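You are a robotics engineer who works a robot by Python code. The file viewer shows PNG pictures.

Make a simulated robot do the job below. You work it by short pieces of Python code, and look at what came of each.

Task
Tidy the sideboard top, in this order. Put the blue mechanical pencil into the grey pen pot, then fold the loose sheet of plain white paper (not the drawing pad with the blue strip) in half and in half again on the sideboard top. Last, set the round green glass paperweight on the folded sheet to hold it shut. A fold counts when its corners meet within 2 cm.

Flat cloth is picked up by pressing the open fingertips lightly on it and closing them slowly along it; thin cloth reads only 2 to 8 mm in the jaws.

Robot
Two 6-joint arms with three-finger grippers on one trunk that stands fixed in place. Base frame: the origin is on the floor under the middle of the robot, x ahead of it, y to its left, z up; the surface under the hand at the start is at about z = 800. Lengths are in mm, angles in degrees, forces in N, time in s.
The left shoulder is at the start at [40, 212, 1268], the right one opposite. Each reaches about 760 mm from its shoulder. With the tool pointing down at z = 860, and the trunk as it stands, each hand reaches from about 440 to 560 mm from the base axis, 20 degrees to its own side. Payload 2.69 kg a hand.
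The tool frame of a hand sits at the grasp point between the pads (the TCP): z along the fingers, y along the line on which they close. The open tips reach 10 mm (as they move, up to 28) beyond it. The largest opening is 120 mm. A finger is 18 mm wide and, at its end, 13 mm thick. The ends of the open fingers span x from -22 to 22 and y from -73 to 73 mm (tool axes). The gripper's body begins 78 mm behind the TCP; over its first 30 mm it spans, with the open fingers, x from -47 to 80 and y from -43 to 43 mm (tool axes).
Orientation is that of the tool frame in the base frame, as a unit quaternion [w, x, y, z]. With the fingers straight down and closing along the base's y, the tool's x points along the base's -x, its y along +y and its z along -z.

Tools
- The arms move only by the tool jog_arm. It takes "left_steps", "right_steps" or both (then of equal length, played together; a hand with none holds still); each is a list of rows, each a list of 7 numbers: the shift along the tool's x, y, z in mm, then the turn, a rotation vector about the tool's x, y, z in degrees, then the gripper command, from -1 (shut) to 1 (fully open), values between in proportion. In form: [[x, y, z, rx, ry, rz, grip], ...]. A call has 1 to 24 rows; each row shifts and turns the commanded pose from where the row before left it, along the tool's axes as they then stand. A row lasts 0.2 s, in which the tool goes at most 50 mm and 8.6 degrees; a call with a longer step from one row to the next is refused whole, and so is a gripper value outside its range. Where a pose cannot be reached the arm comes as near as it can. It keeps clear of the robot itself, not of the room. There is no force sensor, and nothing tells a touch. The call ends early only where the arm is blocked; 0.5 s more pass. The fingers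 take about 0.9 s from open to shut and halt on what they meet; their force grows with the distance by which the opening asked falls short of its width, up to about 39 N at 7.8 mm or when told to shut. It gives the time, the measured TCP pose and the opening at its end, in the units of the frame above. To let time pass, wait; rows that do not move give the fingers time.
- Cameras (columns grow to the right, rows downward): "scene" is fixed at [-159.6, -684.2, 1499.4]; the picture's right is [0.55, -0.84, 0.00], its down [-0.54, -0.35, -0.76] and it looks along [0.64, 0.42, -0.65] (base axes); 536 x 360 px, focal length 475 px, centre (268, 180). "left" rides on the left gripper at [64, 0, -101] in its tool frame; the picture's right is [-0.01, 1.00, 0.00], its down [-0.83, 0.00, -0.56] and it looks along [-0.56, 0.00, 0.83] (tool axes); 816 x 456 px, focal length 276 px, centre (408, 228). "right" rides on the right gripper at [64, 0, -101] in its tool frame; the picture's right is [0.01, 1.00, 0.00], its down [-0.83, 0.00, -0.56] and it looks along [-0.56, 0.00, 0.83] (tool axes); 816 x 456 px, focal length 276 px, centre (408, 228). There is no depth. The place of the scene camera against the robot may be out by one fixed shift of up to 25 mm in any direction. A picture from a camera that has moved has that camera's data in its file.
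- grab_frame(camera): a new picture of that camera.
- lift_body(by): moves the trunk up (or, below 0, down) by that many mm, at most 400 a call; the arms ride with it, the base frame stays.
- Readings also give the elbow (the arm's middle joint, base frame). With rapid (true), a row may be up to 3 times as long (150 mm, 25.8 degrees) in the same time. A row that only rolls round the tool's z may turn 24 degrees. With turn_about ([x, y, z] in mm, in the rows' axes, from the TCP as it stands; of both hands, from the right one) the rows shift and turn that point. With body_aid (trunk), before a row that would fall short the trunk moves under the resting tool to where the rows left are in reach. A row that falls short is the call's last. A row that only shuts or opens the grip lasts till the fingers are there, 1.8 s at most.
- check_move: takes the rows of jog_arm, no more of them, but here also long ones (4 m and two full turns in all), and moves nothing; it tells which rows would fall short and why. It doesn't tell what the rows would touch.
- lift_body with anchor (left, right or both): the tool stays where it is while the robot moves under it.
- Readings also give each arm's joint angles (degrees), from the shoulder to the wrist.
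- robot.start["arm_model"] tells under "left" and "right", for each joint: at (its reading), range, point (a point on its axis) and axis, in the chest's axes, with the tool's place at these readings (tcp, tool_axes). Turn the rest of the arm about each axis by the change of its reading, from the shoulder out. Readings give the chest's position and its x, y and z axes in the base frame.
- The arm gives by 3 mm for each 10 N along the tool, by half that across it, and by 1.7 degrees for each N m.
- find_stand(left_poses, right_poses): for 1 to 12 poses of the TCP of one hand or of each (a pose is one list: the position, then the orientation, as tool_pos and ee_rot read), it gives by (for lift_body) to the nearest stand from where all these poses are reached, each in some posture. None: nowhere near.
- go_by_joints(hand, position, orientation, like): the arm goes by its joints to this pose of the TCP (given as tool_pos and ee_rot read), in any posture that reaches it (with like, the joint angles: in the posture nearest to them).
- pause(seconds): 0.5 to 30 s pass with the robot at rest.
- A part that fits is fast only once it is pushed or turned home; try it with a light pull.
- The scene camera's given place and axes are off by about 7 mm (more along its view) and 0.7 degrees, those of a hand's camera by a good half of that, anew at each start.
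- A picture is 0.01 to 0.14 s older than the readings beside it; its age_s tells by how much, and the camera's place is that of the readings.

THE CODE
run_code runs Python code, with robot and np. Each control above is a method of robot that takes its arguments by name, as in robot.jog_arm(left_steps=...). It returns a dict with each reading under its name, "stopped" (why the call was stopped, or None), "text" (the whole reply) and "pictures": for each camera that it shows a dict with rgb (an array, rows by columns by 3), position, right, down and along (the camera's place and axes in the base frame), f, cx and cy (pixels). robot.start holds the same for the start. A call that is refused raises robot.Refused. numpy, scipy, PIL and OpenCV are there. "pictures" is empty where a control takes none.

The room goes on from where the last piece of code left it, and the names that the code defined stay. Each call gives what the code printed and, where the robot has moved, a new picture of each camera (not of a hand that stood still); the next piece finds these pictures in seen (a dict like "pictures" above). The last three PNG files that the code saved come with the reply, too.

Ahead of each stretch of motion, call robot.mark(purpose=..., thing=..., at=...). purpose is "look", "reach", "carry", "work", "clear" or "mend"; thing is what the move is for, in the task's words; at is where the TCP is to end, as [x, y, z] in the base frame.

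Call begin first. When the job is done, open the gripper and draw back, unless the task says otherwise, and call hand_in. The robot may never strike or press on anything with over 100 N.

Request:
begin()

```text
The code runs in /workdir/runs/start0.
time: 0.0
left_tool_pos: [552.0, 212.3, 1038.6]
left_ee_rot: [0.0, -0.001, 1.0, 0.0]
left_finger_gap: 120.3
left_joint angles: [68.3, 0.0, 0.0, 46.0, 0.0, -114.3, 0.1]
left_elbow: [325.5, 211.5, 1184.0]
right_tool_pos: [306.5, -339.8, 1201.4]
right_ee_rot: [0.0, -0.001, 1.0, 0.0]
right_finger_gap: 120.2
right_joint angles: [-3.9, 143.2, 0.0, 116.0, 139.1, -65.7, 16.7]
right_elbow: [84.4, -387.1, 1501.0]
trunk travel left (down, up): [-395.0, 102.0]
chest position: [-0.4, -1.1, 1268.5]
chest axes: [[1.0, 0.0, -0.0002], [0.0, 1.0, 0.0001], [0.0002, -0.0001, 1.0]]
at 0 s; pictures: scene, right, left
```

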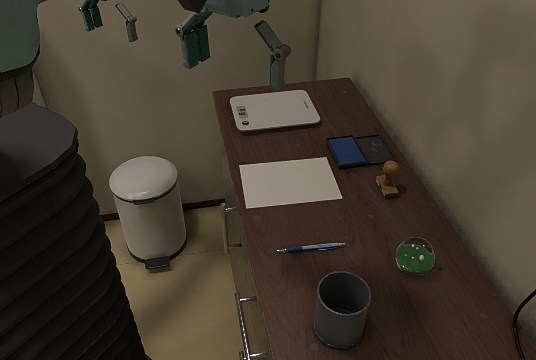

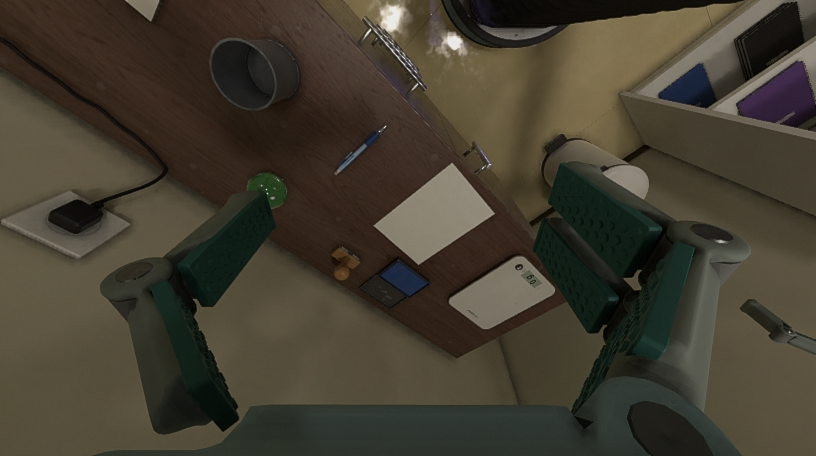

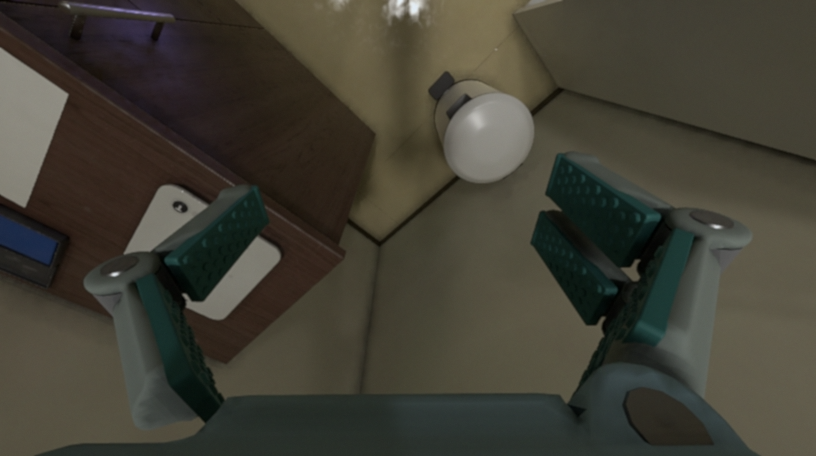

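```python
import numpy as np, json
from PIL import Image
st=robot.start
print(st.keys())
for k,v in st.items():
    if k not in('pictures','text'): print(k,v)
for c,p in st['pictures'].items():
    print(c,{k:(np.round(v,4) if k!='rgb' else v.shape) for k,v in p.items()})
for c in ['scene','right']:
    im=Image.fromarray(st['pictures'][c]['rgb']); 
    im.resize((im.width*3,im.height*3) if c=='scene' else (im.width*2,im.height*2),Image.LANCZOS).save(f'{c}0.png')
```

```text
dict_keys(['stopped', 'text', 'time', 'left_tool_pos', 'left_ee_rot', 'left_finger_gap', 'left_joint angles', 'left_elbow', 'right_tool_pos', 'right_ee_rot', 'right_finger_gap', 'right_joint angles', 'right_elbow', 'trunk travel left (down, up)', 'chest position', 'chest axes', 'pictures', 'arm_model'])
stopped None
time 0.0
left_tool_pos [552.0, 212.3, 1038.6]
left_ee_rot [0.0, -0.001, 1.0, 0.0]
left_finger_gap 120.3
left_joint angles [68.3, 0.0, 0.0, 46.0, 0.0, -114.3, 0.1]
left_elbow [325.5, 211.5, 1184.0]
right_tool_pos [306.5, -339.8, 1201.4]
right_ee_rot [0.0, -0.001, 1.0, 0.0]
right_finger_gap 120.2
right_joint angles [-3.9, 143.2, 0.0, 116.0, 139.1, -65.7, 16.7]
right_elbow [84.4, -387.1, 1501.0]
trunk travel left (down, up) [-395.0, 102.0]
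chest position [-0.4, -1.1, 1268.5]
chest axes [[1.0, 0.0, -0.0002], [0.0, 1.0, 0.0001], [0.0002, -0.0001, 1.0]]
arm_model {'left': {'at': [68.28, 0.01, 0.0, 46.01, 0.03, -114.29, 0.06], 'range': [[-66.0, 170.0], [-23.0, 147.0], [0.0, 0.0], [2.0, 144.0], [-164.0, 164.0], [-115.0, 115.0], [-172.0, 172.0]], 'point': [[39.8, 147.5, 0.1], [39.8, 212.2, 0.1], [121.5, 212.2, -32.4], [322.3, 212.2, -82.6], [403.4, 212.3, -76.4], [551.5, 212.3, -9.6], [551.5, 212.3, -64.6]], 'axis': [[0.0, -1.0, 0.0001], [0.3699, 0.0001, 0.9291], [0.0, 0.0, 0.0], [0.0002, -1.0, 0.0], [-0.9114, -0.0002, -0.4115], [0.0, -1.0, 0.0005], [-0.0002, 0.0005, 1.0]], 'slides': [False, False, False, False, False, False, False], 'tcp': [551.5, 212.2, -230.0], 'tool_axes': [[-1.0, -0.001, -0.0002], [-0.001, 1.0, -0.0005], [0.0002, -0.0005, -1.0]]}, 'right': {'at': [-3.94, 143.19, 0.0, 115.97, 139.07, -65.7, 16.68], 'range': [[-66.0, 170.0], [-23.0, 147.0], [0.0, 0.0], [2.0, 144.0], [-164.0, 164.0], [-115.0, 115.0], [-172.0, 172.0]], 'point': [[39.8, -147.3, 0.1], [39.8, -211.9, 0.1], [44.6, -264.6, 70.4], [83.5, -387.6, 232.4], [163.7, -382.4, 220.0], [305.5, -339.8, 153.2], [305.5, -339.8, 98.2]], 'axis': [[0.0, -1.0, 0.0001], [-0.9976, 0.0, 0.0686], [0.0, 0.0, 0.0], [0.0411, 0.8007, 0.5977], [0.8729, 0.2623, -0.4114], [0.2875, -0.9578, -0.0006], [-0.0001, 0.0006, -1.0]], 'slides': [False, False, False, False, False, False, False], 'tcp': [305.5, -339.7, -67.2], 'tool_axes': [[-1.0, -0.0005, 0.0001], [-0.0005, 1.0, 0.0006], [-0.0001, 0.0006, -1.0]]}}
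scene {'position': array([-159.6, -684.2, 1499.4]), 'right': array([ 0.5455, -0.8381,  0.    ]), 'down': array([-0.5429, -0.3534, -0.7618]), 'along': array([ 0.6385,  0.4156, -0.6478]), 'f': np.float64(474.9), 'cx': np.float64(268.0), 'cy': np.float64(180.0), 'age_s': np.float64(0.042), 'rgb': (360, 536, 3)}
right {'position': array([ 240.5, -340.6, 1301.3]), 'right': array([-0.0049,  1.    ,  0.0027]), 'down': array([0.8307, 0.0026, 0.5567]), 'along': array([ 0.5567,  0.005 , -0.8307]), 'f': np.float64(275.5), 'cx': np.float64(408.0), 'cy': np.float64(228.0), 'age_s': np.float64(0.023), 'rgb': (456, 816, 3)}
left {'position': array([ 487.9,  210.8, 1138.9]), 'right': array([0.0025, 1.    , 0.0014]), 'down': array([ 0.8311, -0.0028,  0.5562]), 'along': array([ 5.562e-01, -2.000e-04, -8.311e-01]), 'f': np.float64(275.5), 'cx': np.float64(408.0), 'cy': np.float64(228.0), 'age_s': np.float64(0.039), 'rgb': (456, 816, 3)}
at 0 s; pictures: scene0.png, right0.png
```

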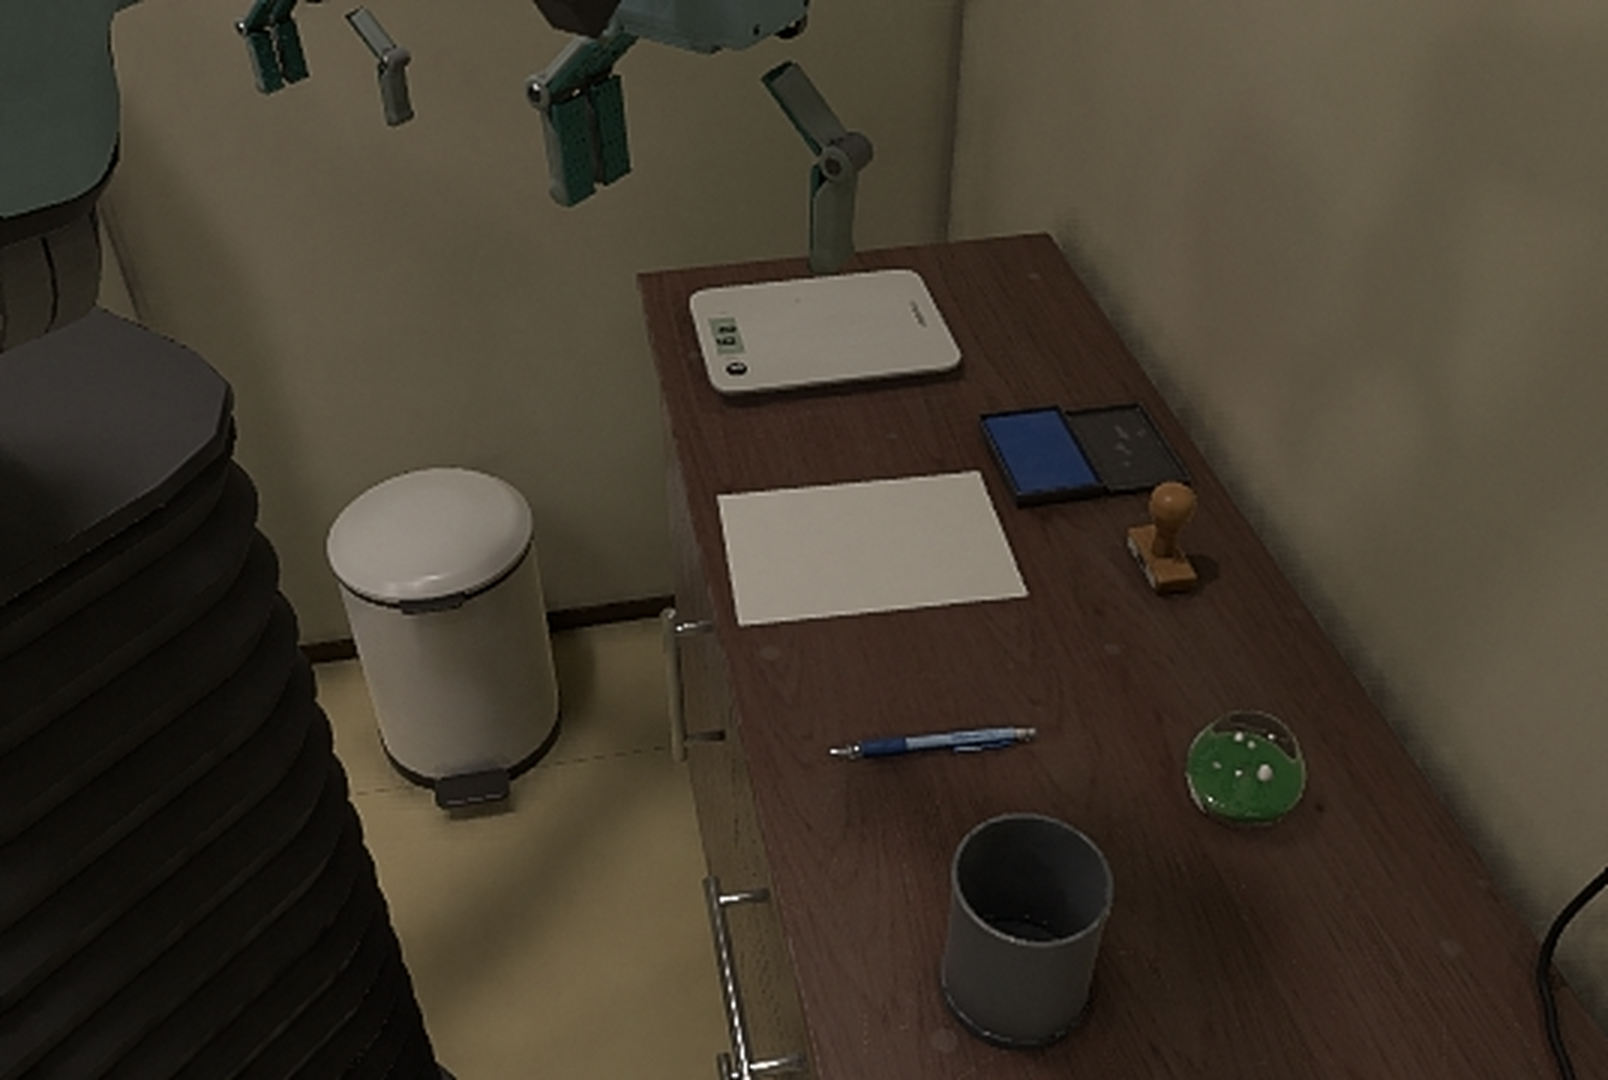

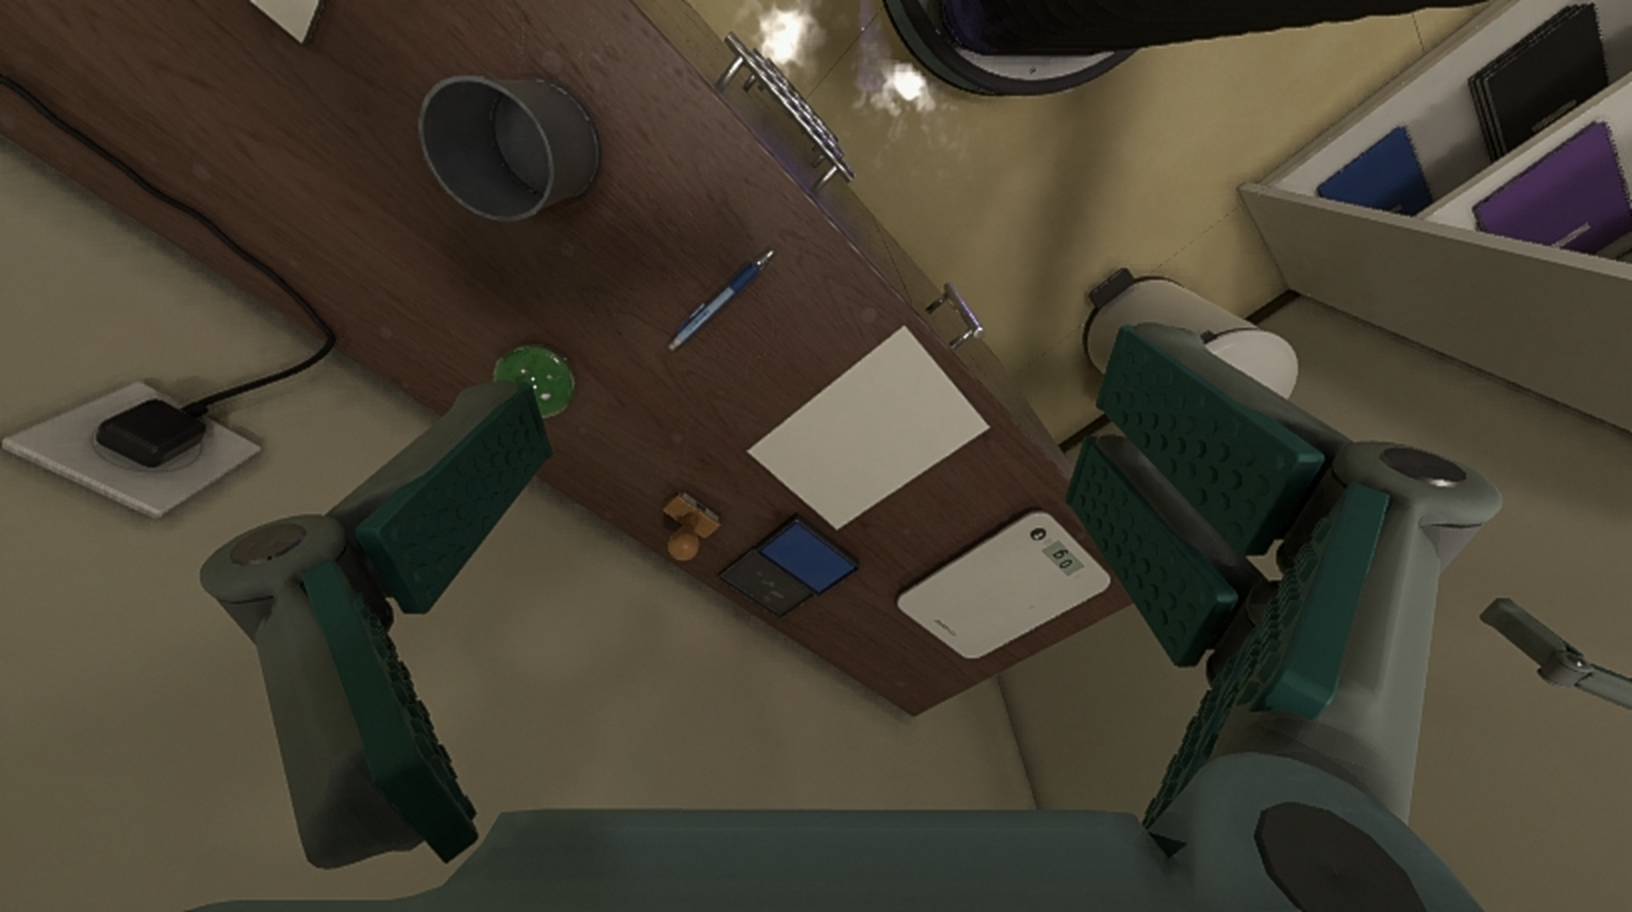

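```python
from scipy.spatial.transform import Rotation as Rot
import cv2
np.set_printoptions(suppress=True,precision=2,linewidth=160)
def ray(p,u,v):
    d=np.array(p['along'])+np.array(p['right'])*(u-p['cx'])/p['f']+np.array(p['down'])*(v-p['cy'])/p['f']
    return np.array(p['position'],float),d/np.linalg.norm(d)
def onz(p,u,v,z):
    o,d=ray(p,u,v); return o+d*(z-o[2])/d[2]
def proj(p,X):
    X=np.asarray(X,float)-p['position']; z=X@p['along']
    return np.stack([p['cx']+p['f']*(X@p['right'])/z,p['cy']+p['f']*(X@p['down'])/z],-1)
def tri(obs):
    A=np.zeros((3,3));b=np.zeros(3)
    for p,u,v in obs:
        o,d=ray(p,u,v);M=np.eye(3)-np.outer(d,d);A+=M;b+=M@o
    X=np.linalg.solve(A,b)
    return X,[round(float(np.linalg.norm(np.cross(X-ray(p,u,v)[0],ray(p,u,v)[1]))),1) for p,u,v in obs]
def crop(p,box,s,name,gamma=1.0):
    a=p['rgb'] if isinstance(p,dict) else p
    a=(255*(a/255.)**gamma).astype(np.uint8)
    im=Image.fromarray(a).crop(box); im=im.resize((int(im.width*s),int(im.height*s)),Image.BICUBIC); im.save(name)
S0=st['pictures']['scene'];R0=st['pictures']['right'];L0=st['pictures']['left']
pts={'A(front-left)':((718/3,495/3),(989/2,427/2)),'B(back-left)':((979/3,471/3),(838/2,530/2)),'C(back-right)':((1027/3,595/3),(748/2,452/2)),'D(front-right)':((739/3,624/3),(905/2,326/2)),
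'pencil tip':((828/3,753/3),(773/2,251/2)),'pencil end':((1036/3,734/3),(670/2,349/2)),'table back left':((1048/3,233/3),(914/2,716/2)),'weight':((1246/3,768/3),(534/2,381/2)),'pot rim':((1032/3,878/3),(487/2,147/2)),'stamp':((1172/3,503/3),(683/2,545/2))}
for k,(s,r) in pts.items():
    X,e=tri([(S0,*s),(R0,*r)]); print(k,X,e,'z800:',onz(S0,*s,800),onz(R0,*r,800))
print(onz(L0,68,94,800),onz(L0,26,207,800), onz(L0,345,253,800),onz(L0,227,363,800))
print(tri([(L0,68,94),(R0,989/2,427/2)]),tri([(L0,26,207),(R0,838/2,530/2)]),tri([(L0,227,363),(R0,914/2,716/2)]))
print(tri([(L0,68,94),(S0,718/3,495/3)]),tri([(L0,26,207),(S0,979/3,471/3)]),tri([(L0,345,253),(S0,638/3,273/3)]))
```

```text
A(front-left) [ 532.71 -156.07  807.71] [2.1, 2.1] z800: [ 538.66 -148.94  800.  ] [ 538.92 -154.56  800.  ]
B(back-left) [ 675.89 -309.75  805.05] [2.7, 2.7] z800: [ 678.21 -306.66  800.  ] [ 683.59 -310.57  800.  ]
C(back-right) [ 562.63 -408.63  807.79] [3.5, 3.5] z800: [ 566.36 -404.55  800.  ] [ 571.43 -411.69  800.  ]
D(front-right) [ 423.19 -253.61  807.85] [2.7, 2.7] z800: [ 427.62 -247.02  800.  ] [ 428.13 -254.11  800.  ]
pencil tip [ 353.98 -372.6   813.58] [4.0, 4.0] z800: [ 360.59 -364.07  800.  ] [ 360.28 -376.34  800.  ]
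pencil end [ 444.16 -474.02  810.17] [4.1, 4.1] z800: [ 448.48 -469.22  800.  ] [ 452.16 -479.58  800.  ]
table back left [1077.61 -177.5   797.27] [2.4, 2.4] z800: [1068.01 -180.64  800.  ] [1077.7 -178.   800. ]
weight [ 467.49 -599.61  833.63] [2.9, 2.9] z800: [ 495.4  -594.22  800.  ] [ 486.85 -620.64  800.  ]
pot rim [ 270.99 -543.85  905.38] [2.6, 2.6] z800: [ 344.35 -517.37  800.  ] [ 281.57 -600.58  800.  ]
stamp [ 638.58 -476.03  871.  ] [2.8, 2.8] z800: [ 724.1  -452.23  800.  ] [ 708.42 -500.14  800.  ]
[ 533.63 -167.91  800.  ] [ 677.35 -325.96  800.  ] [761.75 111.37 800.  ] [1070.52 -188.12  800.  ]
(array([ 532.85, -157.94,  809.25]), [0.5, 0.5]) (array([ 672.92, -311.06,  810.3 ]), [1.2, 1.2]) (array([1061.21, -181.04,  807.64]), [1.9, 1.9])
(array([ 531.14, -156.09,  809.39]), [1.4, 1.4]) (array([ 670.97, -310.78,  808.18]), [1.7, 1.7]) (array([763.76, 110.62, 804.71]), [4.7, 4.7])
at 0 s; pictures: none, as the robot has not moved
```

```python
from scipy.optimize import least_squares
AM=st['arm_model']
def fk(hand,q,chest=(-0.4,-1.1,1268.5),full=False):
    m=AM[hand]; R=np.eye(3); t=np.zeros(3); P=[]
    for i in range(7):
        p=np.array(m['point'][i]); P.append(R@p+t)
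        a=np.array(m['axis'][i])
        if np.linalg.norm(a)<.5: continue
        Ri=Rot.from_rotvec(a/np.linalg.norm(a)*np.radians(q[i]-m['at'][i])).as_matrix()
        t=R@(p-Ri@p)+t; R=R@Ri
    pos=R@np.array(m['tcp'])+t+np.array(chest)
    Rt=R@np.array(m['tool_axes']).T
    if full: return pos,Rt,np.array(P)+np.array(chest)
    return pos,Rt
IDX=[0,1,3,4,5,6]
def ik(hand,pos,R,q0,cz=1268.5):
    rg=np.array(AM[hand]['range'])[IDX]
    def ex(x):
        q=np.zeros(7);q[IDX]=x;return q
    def res(x):
        p,Rt=fk(hand,ex(x),(-0.4,-1.1,cz))
        return np.r_[p-pos,200*Rot.from_matrix(Rt@R.T).as_rotvec()]
    x0=np.clip(np.array(q0,float)[IDX],rg[:,0]+1.1,rg[:,1]-1.1)
    s=least_squares(res,x0,bounds=(rg[:,0]+1,rg[:,1]-1),xtol=1e-5,ftol=1e-6,max_nfev=60)
    return ex(s.x),np.linalg.norm(s.fun)
def ikall(hand,pos,R,cz=1268.5,n=14):
    rng=np.random.default_rng(0); rg=np.array(AM[hand]['range']); out=[]
    for k in range(n):
        q,e=ik(hand,pos,R,rng.uniform(rg[:,0],rg[:,1]),cz)
        if e<1 and not any(np.abs(q-o).max()<3 for o in out): out.append(q)
    return out
def q2R(q): return Rot.from_quat([q[1],q[2],q[3],q[0]]).as_matrix()
def R2q(R):
    x,y,z,w=Rot.from_matrix(R).as_quat(); return [float(w),float(x),float(y),float(z)]
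def Rzy(z,y):
    z=np.array(z,float);z/=np.linalg.norm(z);y=np.array(y,float);y-=z*(y@z);y/=np.linalg.norm(y);return np.array([np.cross(y,z),y,z]).T
print(fk('right',st['right_joint angles'],full=True))
crop(S0,(220,140,360,220),10,'a.png',0.7)
crop(R0,(320,110,510,280),7,'b.png',0.7)
crop(L0,(0,0,200,300),4,'c.png',0.7)
```

```text
(array([ 304.98, -340.63, 1201.42]), array([[-1., -0.,  0.],
       [-0.,  1.,  0.],
       [-0.,  0., -1.]]), array([[  39.4 , -148.4 , 1268.6 ],
       [  39.4 , -213.  , 1268.6 ],
       [  44.15, -265.69, 1338.91],
       [  82.94, -388.66, 1500.96],
       [ 163.14, -383.43, 1488.58],
       [ 304.95, -340.8 , 1421.82],
       [ 304.95, -340.78, 1366.82]]))
at 0 s; pictures: a.png, b.png, c.png
```

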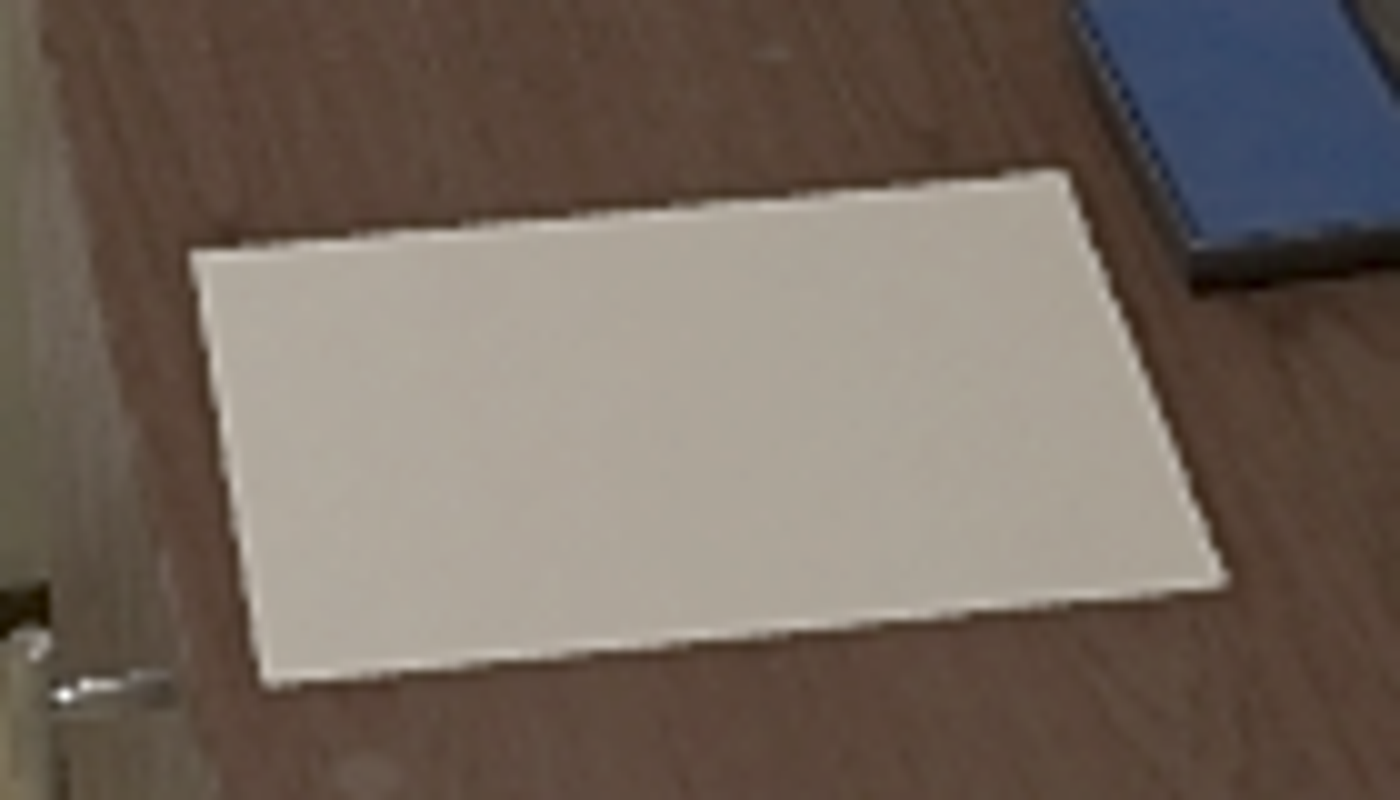

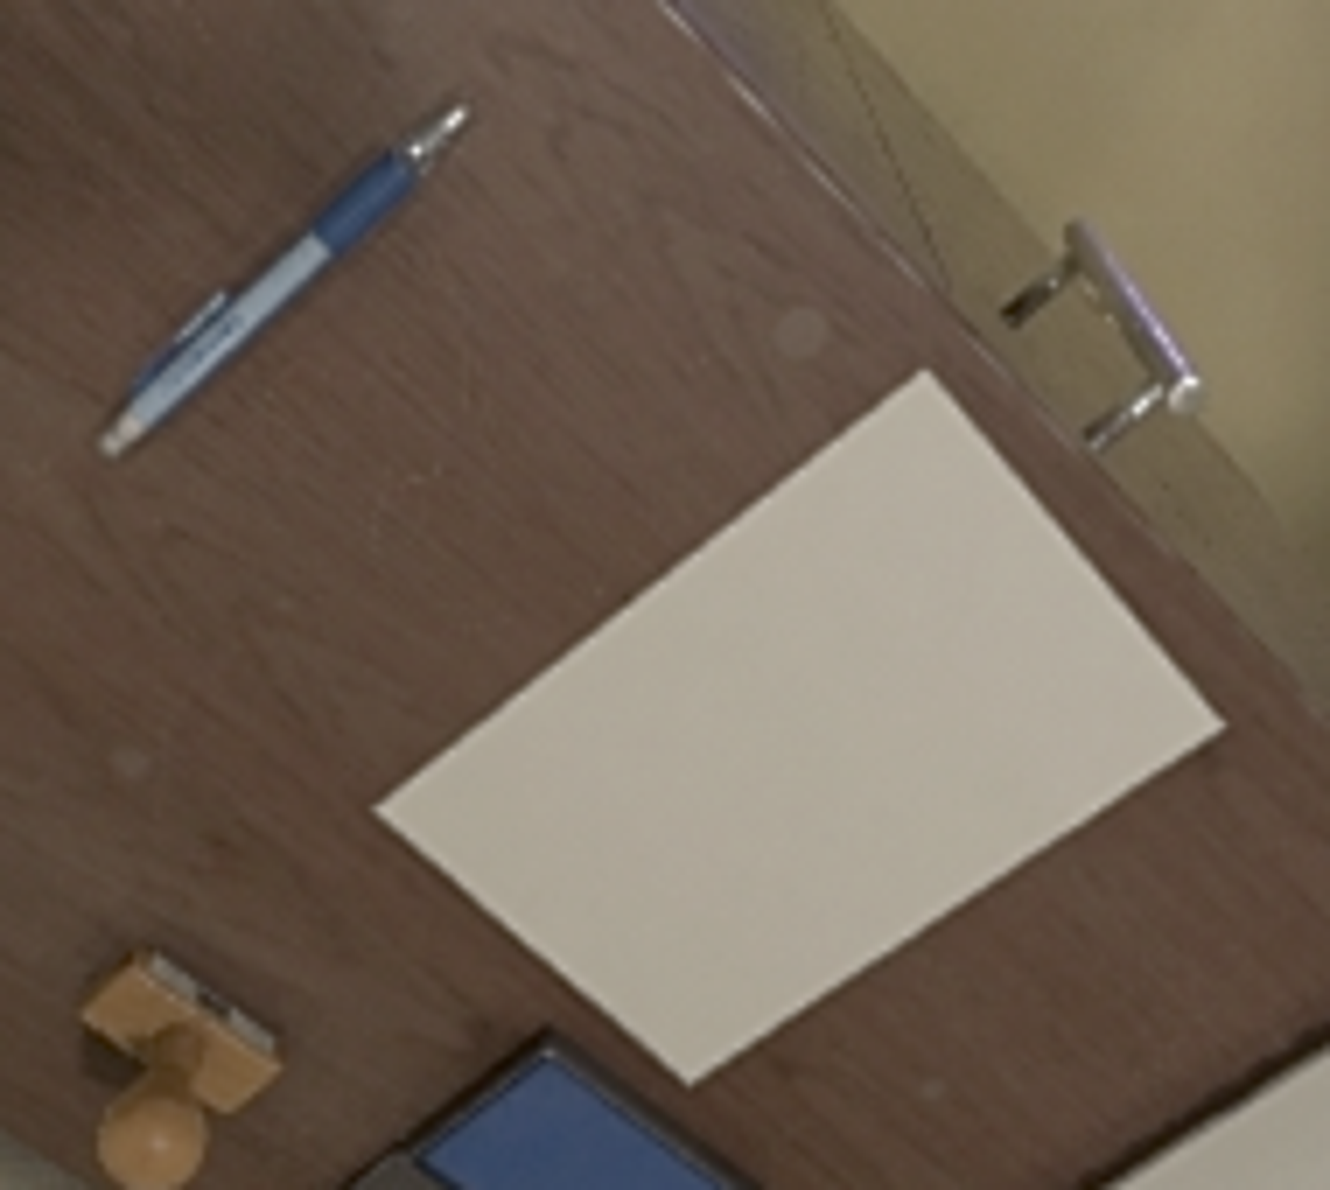

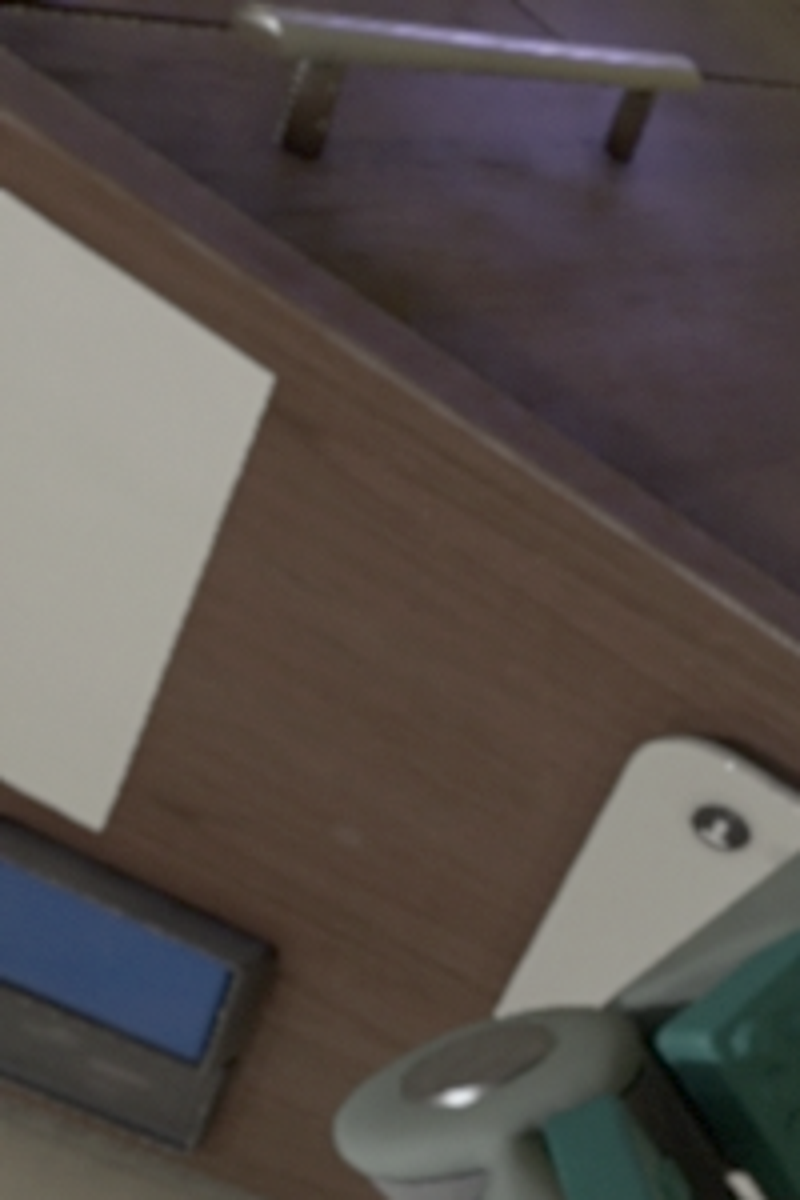

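```python
ZT=806
e1=onz(R0,320+665/7,110+5/7,ZT); e2=onz(R0,320+1130/7,110+510/7,ZT); e3=onz(L0,345,253,ZT)
print(e1,e2,e3,np.degrees(np.arctan2(*(e2-e1)[1::-1])),np.degrees(np.arctan2(*(e3-e1)[1::-1])))
cs={'D':(320+927/7,110+368/7),'A':(320+1227/7,110+725/7),'B':(320+691/7,110+1087/7),'C':(320+373/7,110+808/7)}
C0={k:onz(R0,v[0]-.5,v[1]-.5,ZT) for k,v in cs.items()};print(C0)
print([np.linalg.norm(C0[a]-C0[b]) for a,b in ['AB','BC','CD','DA']])
ang=np.radians(42.0)
V=np.array([np.cos(ang),np.sin(ang),0]);U=np.array([np.sin(ang),-np.cos(ang),0]);Z=np.array([0,0,1.])
O=C0['D'].copy();O[2]=0
def uv(X): X=np.asarray(X)-O; return np.array([X@U,X@V,X[2]])
def W(u,v,z): return O+U*u+V*v+Z*z
for k,X in {**C0,'e1':e1,'e2':e2,'e3':e3,'ink1':onz(R0,797/2,519/2,ZT+10),'ink2':onz(R0,858/2,566/2,ZT+10),'scale':onz(R0,1040/2,508/2,ZT+20),'scale2':onz(R0,895/2,600/2,ZT+20),'stamp':[638,-476,871],'weight':[467,-600,833],'pot':[271,-544,905],'tip':[354,-373,812],'end':[444,-474,812],'back':[1070,-180,806],'RS':[40,-212,1268],'LS':[40,212,1268]}.items(): print(k,uv(X))
def Rtool(az,tilt,roll):
    # az: azimuth of the lean (deg, from +U toward +V); tilt from straight down; roll 0 = camera on the robot's/under side
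    h=U*np.cos(np.radians(az))+V*np.sin(np.radians(az)); z=h*np.sin(np.radians(tilt))-Z*np.cos(np.radians(tilt))
    return Rzy(z,np.cross(Z,h))@Rot.from_euler('z',roll,degrees=True).as_matrix()
for cz in (1268,1100,1000,900):
  for (u,v) in [(0,148),(30,120),(105,140),(105,74),(200,140)]:
    ok=[]
    for tilt in (30,45,60,75,90):
        for az in (-30,-15,0,15,30,45):
            R=Rtool(az,tilt,180); P=W(u,v,ZT)-R[:,2]*25
            q,e=ik('left',P,R,[60,-15,0,20,0,0,0],cz)
            if e>1: q,e=ik('left',P,R,[60,-15,0,20,90,-40,0],cz)
            if e<1: ok.append((tilt,az))
    print(cz,u,v,ok)
```

```text
[ 334.64 -327.01  806.  ] [ 465.93 -194.84  806.  ] [756.9  113.13 806.  ] 45.19178093897724 46.187634824998554
{'D': array([ 424.09, -256.38,  806.  ]), 'A': array([ 534.3 , -156.38,  806.  ]), 'B': array([ 677.62, -312.82,  806.  ]), 'C': array([ 564.72, -413.27,  806.  ])}
[np.float64(212.1628265473288), np.float64(151.12225384129928), np.float64(210.69854697073777), np.float64(148.81941537775802)]
D [  0.   0. 806.]
A [ -0.57 148.82 806.  ]
B [211.59 150.65 806.  ]
C [210.7   -0.47 806.  ]
e1 [  -7.36 -113.73  806.  ]
e2 [-17.74  72.28 806.  ]
e3 [-51.9  494.58 806.  ]
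ink1 [229.39 101.31 816.  ]
ink2 [224.76 206.17 816.  ]
scale [ 11.68 263.53 826.  ]
scale2 [221.89 275.18 826.  ]
stamp [306.34  12.01 871.  ]
weight [ 284.07 -198.04  833.  ]
pot [ 111.31 -306.22  905.  ]
tip [  39.77 -130.12  812.  ]
end [ 175.05 -130.82  812.  ]
back [375.44 531.12 806.  ]
RS [-289.99 -255.74 1268.  ]
LS [-605.08   27.98 1268.  ]
1268 0 148 []
1268 30 120 []
1268 105 140 []
1268 105 74 []
1268 200 140 []
1100 0 148 [(60, -30), (75, -30), (90, -15)]
1100 30 120 [(75, -30)]
1100 105 140 []
1100 105 74 []
1100 200 140 []
1000 0 148 [(60, -30), (75, -30), (90, -30)]
1000 30 120 [(90, -30)]
1000 105 140 []
1000 105 74 []
1000 200 140 []
900 0 148 [(75, -30), (90, -30)]
900 30 120 []
900 105 140 []
900 105 74 []
900 200 140 []
at 0 s; pictures: none, as the robot has not moved
```

```python
for cz in (1268,1150):
  print('cz',cz)
  for name,P,R in [('pencil',W(140,-131,ZT+26),Rtool(0,0,0)),('pencil-10',W(140,-131,ZT+26),Rtool(0,-10,0)),('pot80',W(100,-306,935),Rtool(0,80,0)),('pot80 az-20',W(100,-306,935),Rtool(-20,80,0)),('pot70 az 20',W(100,-306,935),Rtool(20,70,0)),
     ('front down',W(10,74,ZT+26),Rtool(0,0,90)),('mid down',W(105,74,ZT+26),Rtool(0,0,90)),('back down',W(200,74,ZT+26),Rtool(0,0,90)),('back 20',W(190,74,ZT+26),Rtool(0,20,90)),('front horiz',W(-20,74,ZT),Rtool(0,80,90)),('weight',W(284,-198,836),Rtool(0,20,0))]:
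    print(name,[np.round(q[IDX]).astype(int).tolist() for q in ikall('right',P,R,cz,10)])
```

```text
cz 1268
pencil [[32, 31, 56, -154, 92, -149], [32, 31, 56, 26, -92, 31]]
pencil-10 [[49, 30, 25, -157, 88, -160], [49, 30, 25, 23, -88, 20]]
pot80 [[-43, 45, 112, -56, -64, 114]]
pot80 az-20 [[-27, 31, 111, -53, -78, 96], [-27, 31, 111, 127, 78, -84]]
pot70 az 20 []
front down [[39, 0, 56, 0, -95, 138]]
mid down []
back down []
back 20 []
front horiz []
weight []
cz 1150
pencil [[36, 38, 75, -147, 113, -142], [36, 38, 75, 33, -113, 38], [-65, 142, 75, -25, 39, -147]]
pencil-10 []
pot80 []
pot80 az-20 [[-32, 58, 135, -32, -105, 96], [-32, 58, 136, 148, 105, -84]]
pot70 az 20 []
front down []
mid down [[63, 8, 35, 4, -99, 131]]
back down []
back 20 [[69, 9, 19, -10, -73, 132]]
front horiz []
weight [[47, 43, 45, -158, 81, -162], [47, 43, 45, 22, -81, 18]]
at 0 s; pictures: none, as the robot has not moved
```

```python
def rx(a): c,s=np.cos(a),np.sin(a); return np.array([[1,0,0],[0,c,-s],[0,s,c]])
def ry(a): c,s=np.cos(a),np.sin(a); return np.array([[c,0,s],[0,1,0],[-s,0,c]])
def rz(a): c,s=np.cos(a),np.sin(a); return np.array([[c,-s,0],[s,c,0],[0,0,1]])
for h in('left','right'):
    p,R,P=fk(h,[0]*7,(0,0,0),True); print(h,p,'\n',R,'\n',P)
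_,_,P=fk('right',[0]*7,(0,0,0),True); EL=P[3]-P[1]; FO=P[5]-P[3]; EL[1]=0;FO[1]=0
def aik(hand,pos,R,cz=1268.5,margin=1.0):
    sg=-1 if hand=='right' else 1
    sh=np.array([39.8,sg*212-1.0,cz]); w=pos-R[:,2]*220.5-sh; d=np.linalg.norm(w)
    a=np.linalg.norm(EL);b=np.linalg.norm(FO); c=(d*d-a*a-b*b)/(2*a*b)
    if abs(c)>1: return []
    a0=np.arctan2(FO[0],-FO[2])-np.arctan2(EL[0],-EL[2])
    q4=np.arccos(c)-a0; l=EL+ry(-q4)@FO
    s=sg*w[1]/(-l[2])
    if abs(s)>1: return []
    rg=np.array(AM[hand]['range']); out=[]
    for q2 in (np.arcsin(s),np.pi-np.arcsin(s)):
        m=rx(sg*q2)@l
        q1=np.arctan2(w[0],-w[2])-np.arctan2(m[0],-m[2]); q1=(q1+np.radians(120))%(2*np.pi)-np.radians(120)
        Rf=ry(-q1)@rx(sg*q2)@ry(-q4); M=Rf.T@R@RZ0[hand].T
        # M = rz(s5 q5) ry(-q6) rz(s7 q7)
        b6=np.arccos(np.clip(M[2,2],-1,1))
        for k in(1,-1):
            al=np.arctan2(k*M[1,2],k*M[0,2]); ga=np.arctan2(k*M[2,1],-k*M[2,0])
            q=np.degrees([q1,q2,0,q4,sg*al,-k*b6,sg*ga])
            if all(rg[i,0]+margin<=q[i]<=rg[i,1]-margin for i in IDX): out.append(q)
    return out
RZ0={h:fk(h,[0]*7)[1] for h in('left','right')}
for h in('left','right'):
    q=[30,20,0,60,40,-50,25];p,R=fk(h,q);print(aik(h,p,R))
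```

```text
left [  39.78  212.17 -752.29] 
 [[-1.  0.  0.]
 [ 0.  1. -0.]
 [-0. -0. -1.]] 
 [[  39.8   147.5     0.1 ]
 [  39.81  212.2     0.1 ]
 [  39.85  212.18  -87.83]
 [  67.52  212.13 -292.95]
 [  39.81  212.21 -369.42]
 [  39.78  212.17 -531.89]
 [  39.78  212.2  -586.89]]
right [  39.87 -212.02 -752.42] 
 [[-1. -0. -0.]
 [-0.  1. -0.]
 [ 0. -0. -1.]] 
 [[  39.8  -147.3     0.1 ]
 [  39.8  -211.9     0.1 ]
 [  39.78 -211.93  -87.89]
 [  67.49 -211.88 -293.12]
 [  39.84 -211.94 -369.59]
 [  39.87 -211.96 -532.02]
 [  39.86 -212.   -587.02]]
[array([ 29.86,  20.05,   0.  ,  60.27,  40.  , -50.09,  25.13]), array([  29.86,   20.05,    0.  ,   60.27, -140.  ,   50.09, -154.87])]
[array([ 29.87,  20.05,   0.  ,  60.23,  39.99, -50.08,  25.11]), array([  29.87,   20.05,    0.  ,   60.23, -140.01,   50.08, -154.89])]
at 0 s; pictures: none, as the robot has not moved
```

```python
def rng_str(l):
    if not l: return '-'
    out=[];s=l[0];p=l[0]
    for x in l[1:]:
        if x-p>5: out.append((s,p));s=x
        p=x
    out.append((s,p));return ','.join(f'{a}..{b}' for a,b in out)
for az in (0,90):
  print('az',az)
  for cz in (1300,1250,1200,1150,1100,1000,900):
    row=[]
    for (u,v) in [(-20,74),(20,74),(105,74),(200,74),(50,0),(50,148),(160,0),(160,148)]:
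        l=[t for t in range(-90,91,5) if aik('right',W(u,v,ZT)-Rtool(az,t,90)[:,2]*25,Rtool(az,t,90),cz)]
        row.append(f'({u},{v}):'+rng_str(l))
    print(cz,'  '.join(row))
print('left')
for cz in (1200,1150,1100,1050,1000,950):
  for (u,v) in [(5,140),(30,120),(60,140),(10,74)]:
    ok=[(t,az) for t in range(20,91,10) for az in range(-80,11,10) if aik('left',W(u,v,ZT)-Rtool(az,t,90)[:,2]*25,Rtool(az,t,90),cz)]
    print(cz,u,v,ok)
```

```text
az 0
1300 (-20,74):-15..45  (20,74):-5..70  (105,74):15..60  (200,74):-  (50,0):-10..80  (50,148):-  (160,0):15..70  (160,148):-
1250 (-20,74):-20..35  (20,74):-10..80  (105,74):10..75  (200,74):40..55  (50,0):-15..90  (50,148):15..60  (160,0):10..80  (160,148):-
1200 (-20,74):-25..-15,0..30  (20,74):-15..45,90..90  (105,74):5..85  (200,74):30..75  (50,0):-20..90  (50,148):10..55,75..75  (160,0):5..90  (160,148):-
1150 (-20,74):-30..-30,20..25  (20,74):-20..-20,15..40  (105,74):0..90  (200,74):25..85  (50,0):25..90  (50,148):5..45  (160,0):0..90  (160,148):35..70
1100 (-20,74):25..25  (20,74):-25..-25,25..35  (105,74):-5..90  (200,74):20..90  (50,0):35..60,85..90  (50,148):0..40  (160,0):0..90  (160,148):30..85
1000 (-20,74):-  (20,74):-  (105,74):-5..-5,35..90  (200,74):20..90  (50,0):45..50  (50,148):0..0,30..35  (160,0):40..90  (160,148):25..90
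900 (-20,74):-  (20,74):-  (105,74):50..65  (200,74):25..90  (50,0):-  (50,148):-  (160,0):55..90  (160,148):30..90
az 90
1300 (-20,74):-10..80  (20,74):-5..70  (105,74):20..45  (200,74):-  (50,0):-15..70  (50,148):25..55  (160,0):-  (160,148):-
1250 (-20,74):-15..90  (20,74):-10..85  (105,74):10..65  (200,74):-  (50,0):-20..80  (50,148):15..70  (160,0):15..45  (160,148):-
1200 (-20,74):-20..-10,0..90  (20,74):-15..90  (105,74):5..75  (200,74):-  (50,0):-25..-15,0..90  (50,148):5..85  (160,0):5..60  (160,148):-
1150 (-20,74):20..90  (20,74):-20..-20,15..90  (105,74):0..90  (200,74):-  (50,0):15..90  (50,148):5..90  (160,0):0..75  (160,148):45..55
1100 (-20,74):30..90  (20,74):25..90  (105,74):-5..90  (200,74):35..60  (50,0):20..90  (50,148):0..90  (160,0):-5..85  (160,148):35..75
1000 (-20,74):40..90  (20,74):40..90  (105,74):-5..-5,30..90  (200,74):30..90  (50,0):25..90  (50,148):0..0,30..90  (160,0):-5..-5,25..90  (160,148):30..90
900 (-20,74):50..90  (20,74):45..90  (105,74):40..90  (200,74):40..90  (50,0):30..60  (50,148):5..5,45..90  (160,0):30..90  (160,148):35..90
left
1200 5 140 [(60, -20), (70, -10), (80, -10)]
1200 30 120 []
1200 60 140 []
1200 10 74 []
1150 5 140 [(60, -30), (70, -20), (80, -20), (80, -10), (90, -10)]
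1150 30 120 []
1150 60 140 []
1150 10 74 [(80, -30)]
1100 5 140 [(60, -30), (70, -30), (80, -30), (80, -20), (90, -20)]
1100 30 120 [(70, -30), (90, -20)]
1100 60 140 []
1100 10 74 [(90, -30)]
1050 5 140 [(50, -40), (60, -40), (70, -40), (70, -30), (80, -30), (80, -20), (90, -30), (90, -20)]
1050 30 120 [(80, -30), (90, -30)]
1050 60 140 []
1050 10 74 [(90, -40)]
1000 5 140 [(60, -40), (70, -40), (70, -30), (80, -40), (80, -30), (90, -30), (90, -20)]
1000 30 120 [(70, -40), (90, -30)]
1000 60 140 [(70, -30), (80, -30)]
1000 10 74 []
950 5 140 [(60, -40), (70, -40), (70, -30), (80, -40), (80, -30), (90, -40), (90, -30)]
950 30 120 [(70, -40), (80, -40), (90, -40)]
950 60 140 [(80, -30), (90, -30)]
950 10 74 [(80, -50), (90, -50)]
at 0 s; pictures: none, as the robot has not moved
```

```python
def show(P,R,cz=1268.5,hand='right'): return [np.round(q[IDX]).astype(int).tolist() for q in aik(hand,P,R,cz)]
for z in (30,80,110,130,150): print(z,show(W(148,-131,ZT+z),Rtool(0,0,0)))
for az in (-30,-20,-10,0):
  for t in (80,90):
    print(az,t,[show(W(111,-306,z),Rtool(az,t,0))[:1] for z in (932,980,1040)])
q0=np.array(st['right_joint angles']);q1=aik('right',W(148,-131,ZT+120),Rtool(0,0,0))[0]
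for s in np.linspace(0,1,9):
    p,R,P=fk('right',q0+(q1-q0)*s,full=True);print(uv(p),uv(P[3]),uv(P[5]))
```

```text
30 [[34, 32, 53, 26, -91, 29], [34, 32, 53, -154, 91, -151]]
80 [[34, 34, 63, 29, -101, 33], [34, 34, 63, -151, 101, -147]]
110 [[35, 36, 68, 30, -107, 35], [35, 36, 68, -150, 107, -145]]
130 [[37, 37, 70, 31, -110, 35], [37, 37, 70, -149, 110, -145]]
150 [[38, 38, 72, 32, -113, 36], [38, 38, 72, -148, 113, -144]]
-30 80 [[[-17, 27, 105, -54, -84, 93]], [[-18, 33, 116, -49, -92, 87]], [[-18, 44, 127, -40, -104, 82]]]
-30 90 [[[-15, 23, 95, -70, -80, 101]], [[-18, 28, 108, -64, -86, 92]], [[-18, 36, 120, -57, -95, 83]]]
-20 80 [[[-25, 32, 109, -53, -77, 97]], [[-28, 40, 120, -45, -86, 94]], [[-30, 56, 131, -34, -100, 95]]]
-20 90 [[[-23, 27, 99, -69, -73, 105]], [[-26, 33, 111, -62, -80, 98]], [[-29, 44, 125, -52, -91, 92]]]
-10 80 [[[-33, 38, 110, -53, -69, 104]], [[-38, 50, 121, -44, -80, 104]], [[-51, 78, 133, -28, -100, 121]]]
-10 90 [[[-30, 32, 101, -71, -66, 113]], [[-35, 40, 113, -62, -74, 107]], [[-41, 56, 126, -50, -89, 106]]]
0 80 [[[-41, 45, 110, -56, -62, 115]], [[-50, 61, 121, -46, -76, 118]], []]
0 90 [[[-37, 37, 101, -75, -60, 123]], [[-43, 48, 113, -64, -69, 118]], [[-57, 72, 126, -50, -91, 126]]]
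[ -17.09 -144.89 1201.42] [-129.97 -342.03 1500.96] [ -16.99 -145.03 1421.82]
[  40.52 -166.   1207.21] [-106.27 -389.56 1457.03] [  18.59 -186.44 1425.56]
[  94.72 -191.32 1199.3 ] [ -85.55 -422.26 1401.75] [  52.87 -225.9  1412.91]
[ 141.27 -215.69 1175.13] [ -67.91 -437.24 1339.58] [  84.91 -256.97 1384.16]
[ 176.07 -232.36 1134.64] [ -53.81 -433.14 1275.54] [ 113.41 -273.52 1341.89]
[ 195.66 -234.66 1081.45] [ -44.04 -410.22 1214.74] [ 136.53 -270.7  1290.68]
[ 197.67 -218.17 1022.79] [ -39.7  -370.34 1161.87] [ 151.9  -245.68 1236.62]
[ 181.34 -182.44  968.02] [ -42.04 -316.81 1120.81] [ 156.67 -198.31 1186.46]
[ 147.82 -131.37  926.23] [ -52.33 -254.03 1094.19] [ 147.76 -131.34 1146.63]
at 0 s; pictures: none, as the robot has not moved
```

```python
def mark(p,t,at): robot.mark(purpose=p,thing=t,at=[float(x) for x in at])
P=W(148,-131,ZT+125);R=Rtool(0,0,0)
mark('reach','blue mechanical pencil',P)
r=robot.go_by_joints(hand='right',position=P.tolist(),orientation=R2q(R),like=aik('right',P,R)[0].tolist())
print(r['text']); print(P,R2q(R))
```

```text
time: 3.0
left_tool_pos: [552.2, 212.0, 1038.4]
left_ee_rot: [0.0, 0.0, 1.0, 0.0]
left_finger_gap: 120.3
left_joint angles: [68.1, 0.0, 0.0, 45.8, 0.0, -113.8, 0.1]
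left_elbow: [324.3, 213.7, 1185.0]
right_tool_pos: [426.2, -455.1, 931.1]
right_ee_rot: [0.0, 0.405, 0.914, -0.001]
right_finger_gap: 120.2
right_joint angles: [36.2, 36.7, 0.0, 69.0, 30.7, -108.7, 34.8]
right_elbow: [199.1, -385.1, 1095.7]
trunk travel left (down, up): [-395.0, 102.0]
chest position: [0.7, 1.1, 1270.8]
chest axes: [[1.0, 0.0, -0.0002], [0.0, 1.0, 0.0002], [0.0002, -0.0002, 1.0]]
[ 425.77 -454.02  931.  ] [0.0, 0.4067366430758002, 0.913545457642601, 0.0]
at 3 s; pictures: scene, right
```

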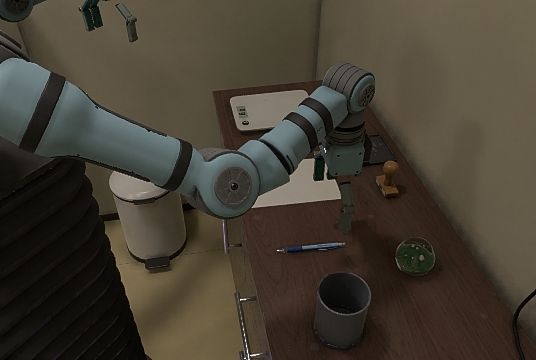

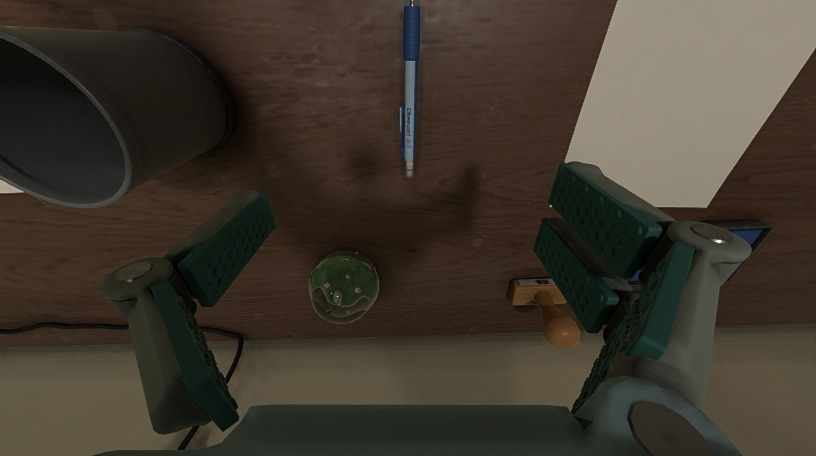

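```python
R1=seen['right'];S1=seen['scene']
print({k:v for k,v in R1.items() if k!='rgb'})
crop(R1,(370,0,450,200),6,'a.png',0.7)
crop(R1,(280,220,410,340),8,'b.png',0.7)
crop(R1,(520,130,800,360),5,'c.png',0.7)
print(tri([(R1,708,207.5),(R0,cs['B'][0]-.5,cs['B'][1]-.5)]))
print(tri([(R1,409,178),(R0,320+103/7-.5,110+455/7-.5)]))
print(tri([(R1,343,287),(S0,1246/3-.5,768/3-.5)]))
```

```text
{'position': array([ 381.1, -407.4, 1031.8]), 'right': array([ 0.74,  0.67, -0.  ]), 'down': array([ 0.56, -0.61,  0.55]), 'along': array([ 0.37, -0.41, -0.83]), 'f': 275.5, 'cx': 408.0, 'cy': 228.0, 'age_s': 0.045}
(array([ 677.85, -311.89,  804.25]), [1.3, 1.3])
(array([ 442.81, -474.53,  821.67]), [0.5, 0.5])
(array([ 466.39, -598.14,  835.11]), [2.5, 2.5])
at 3 s; pictures: a.png, b.png, c.png
```

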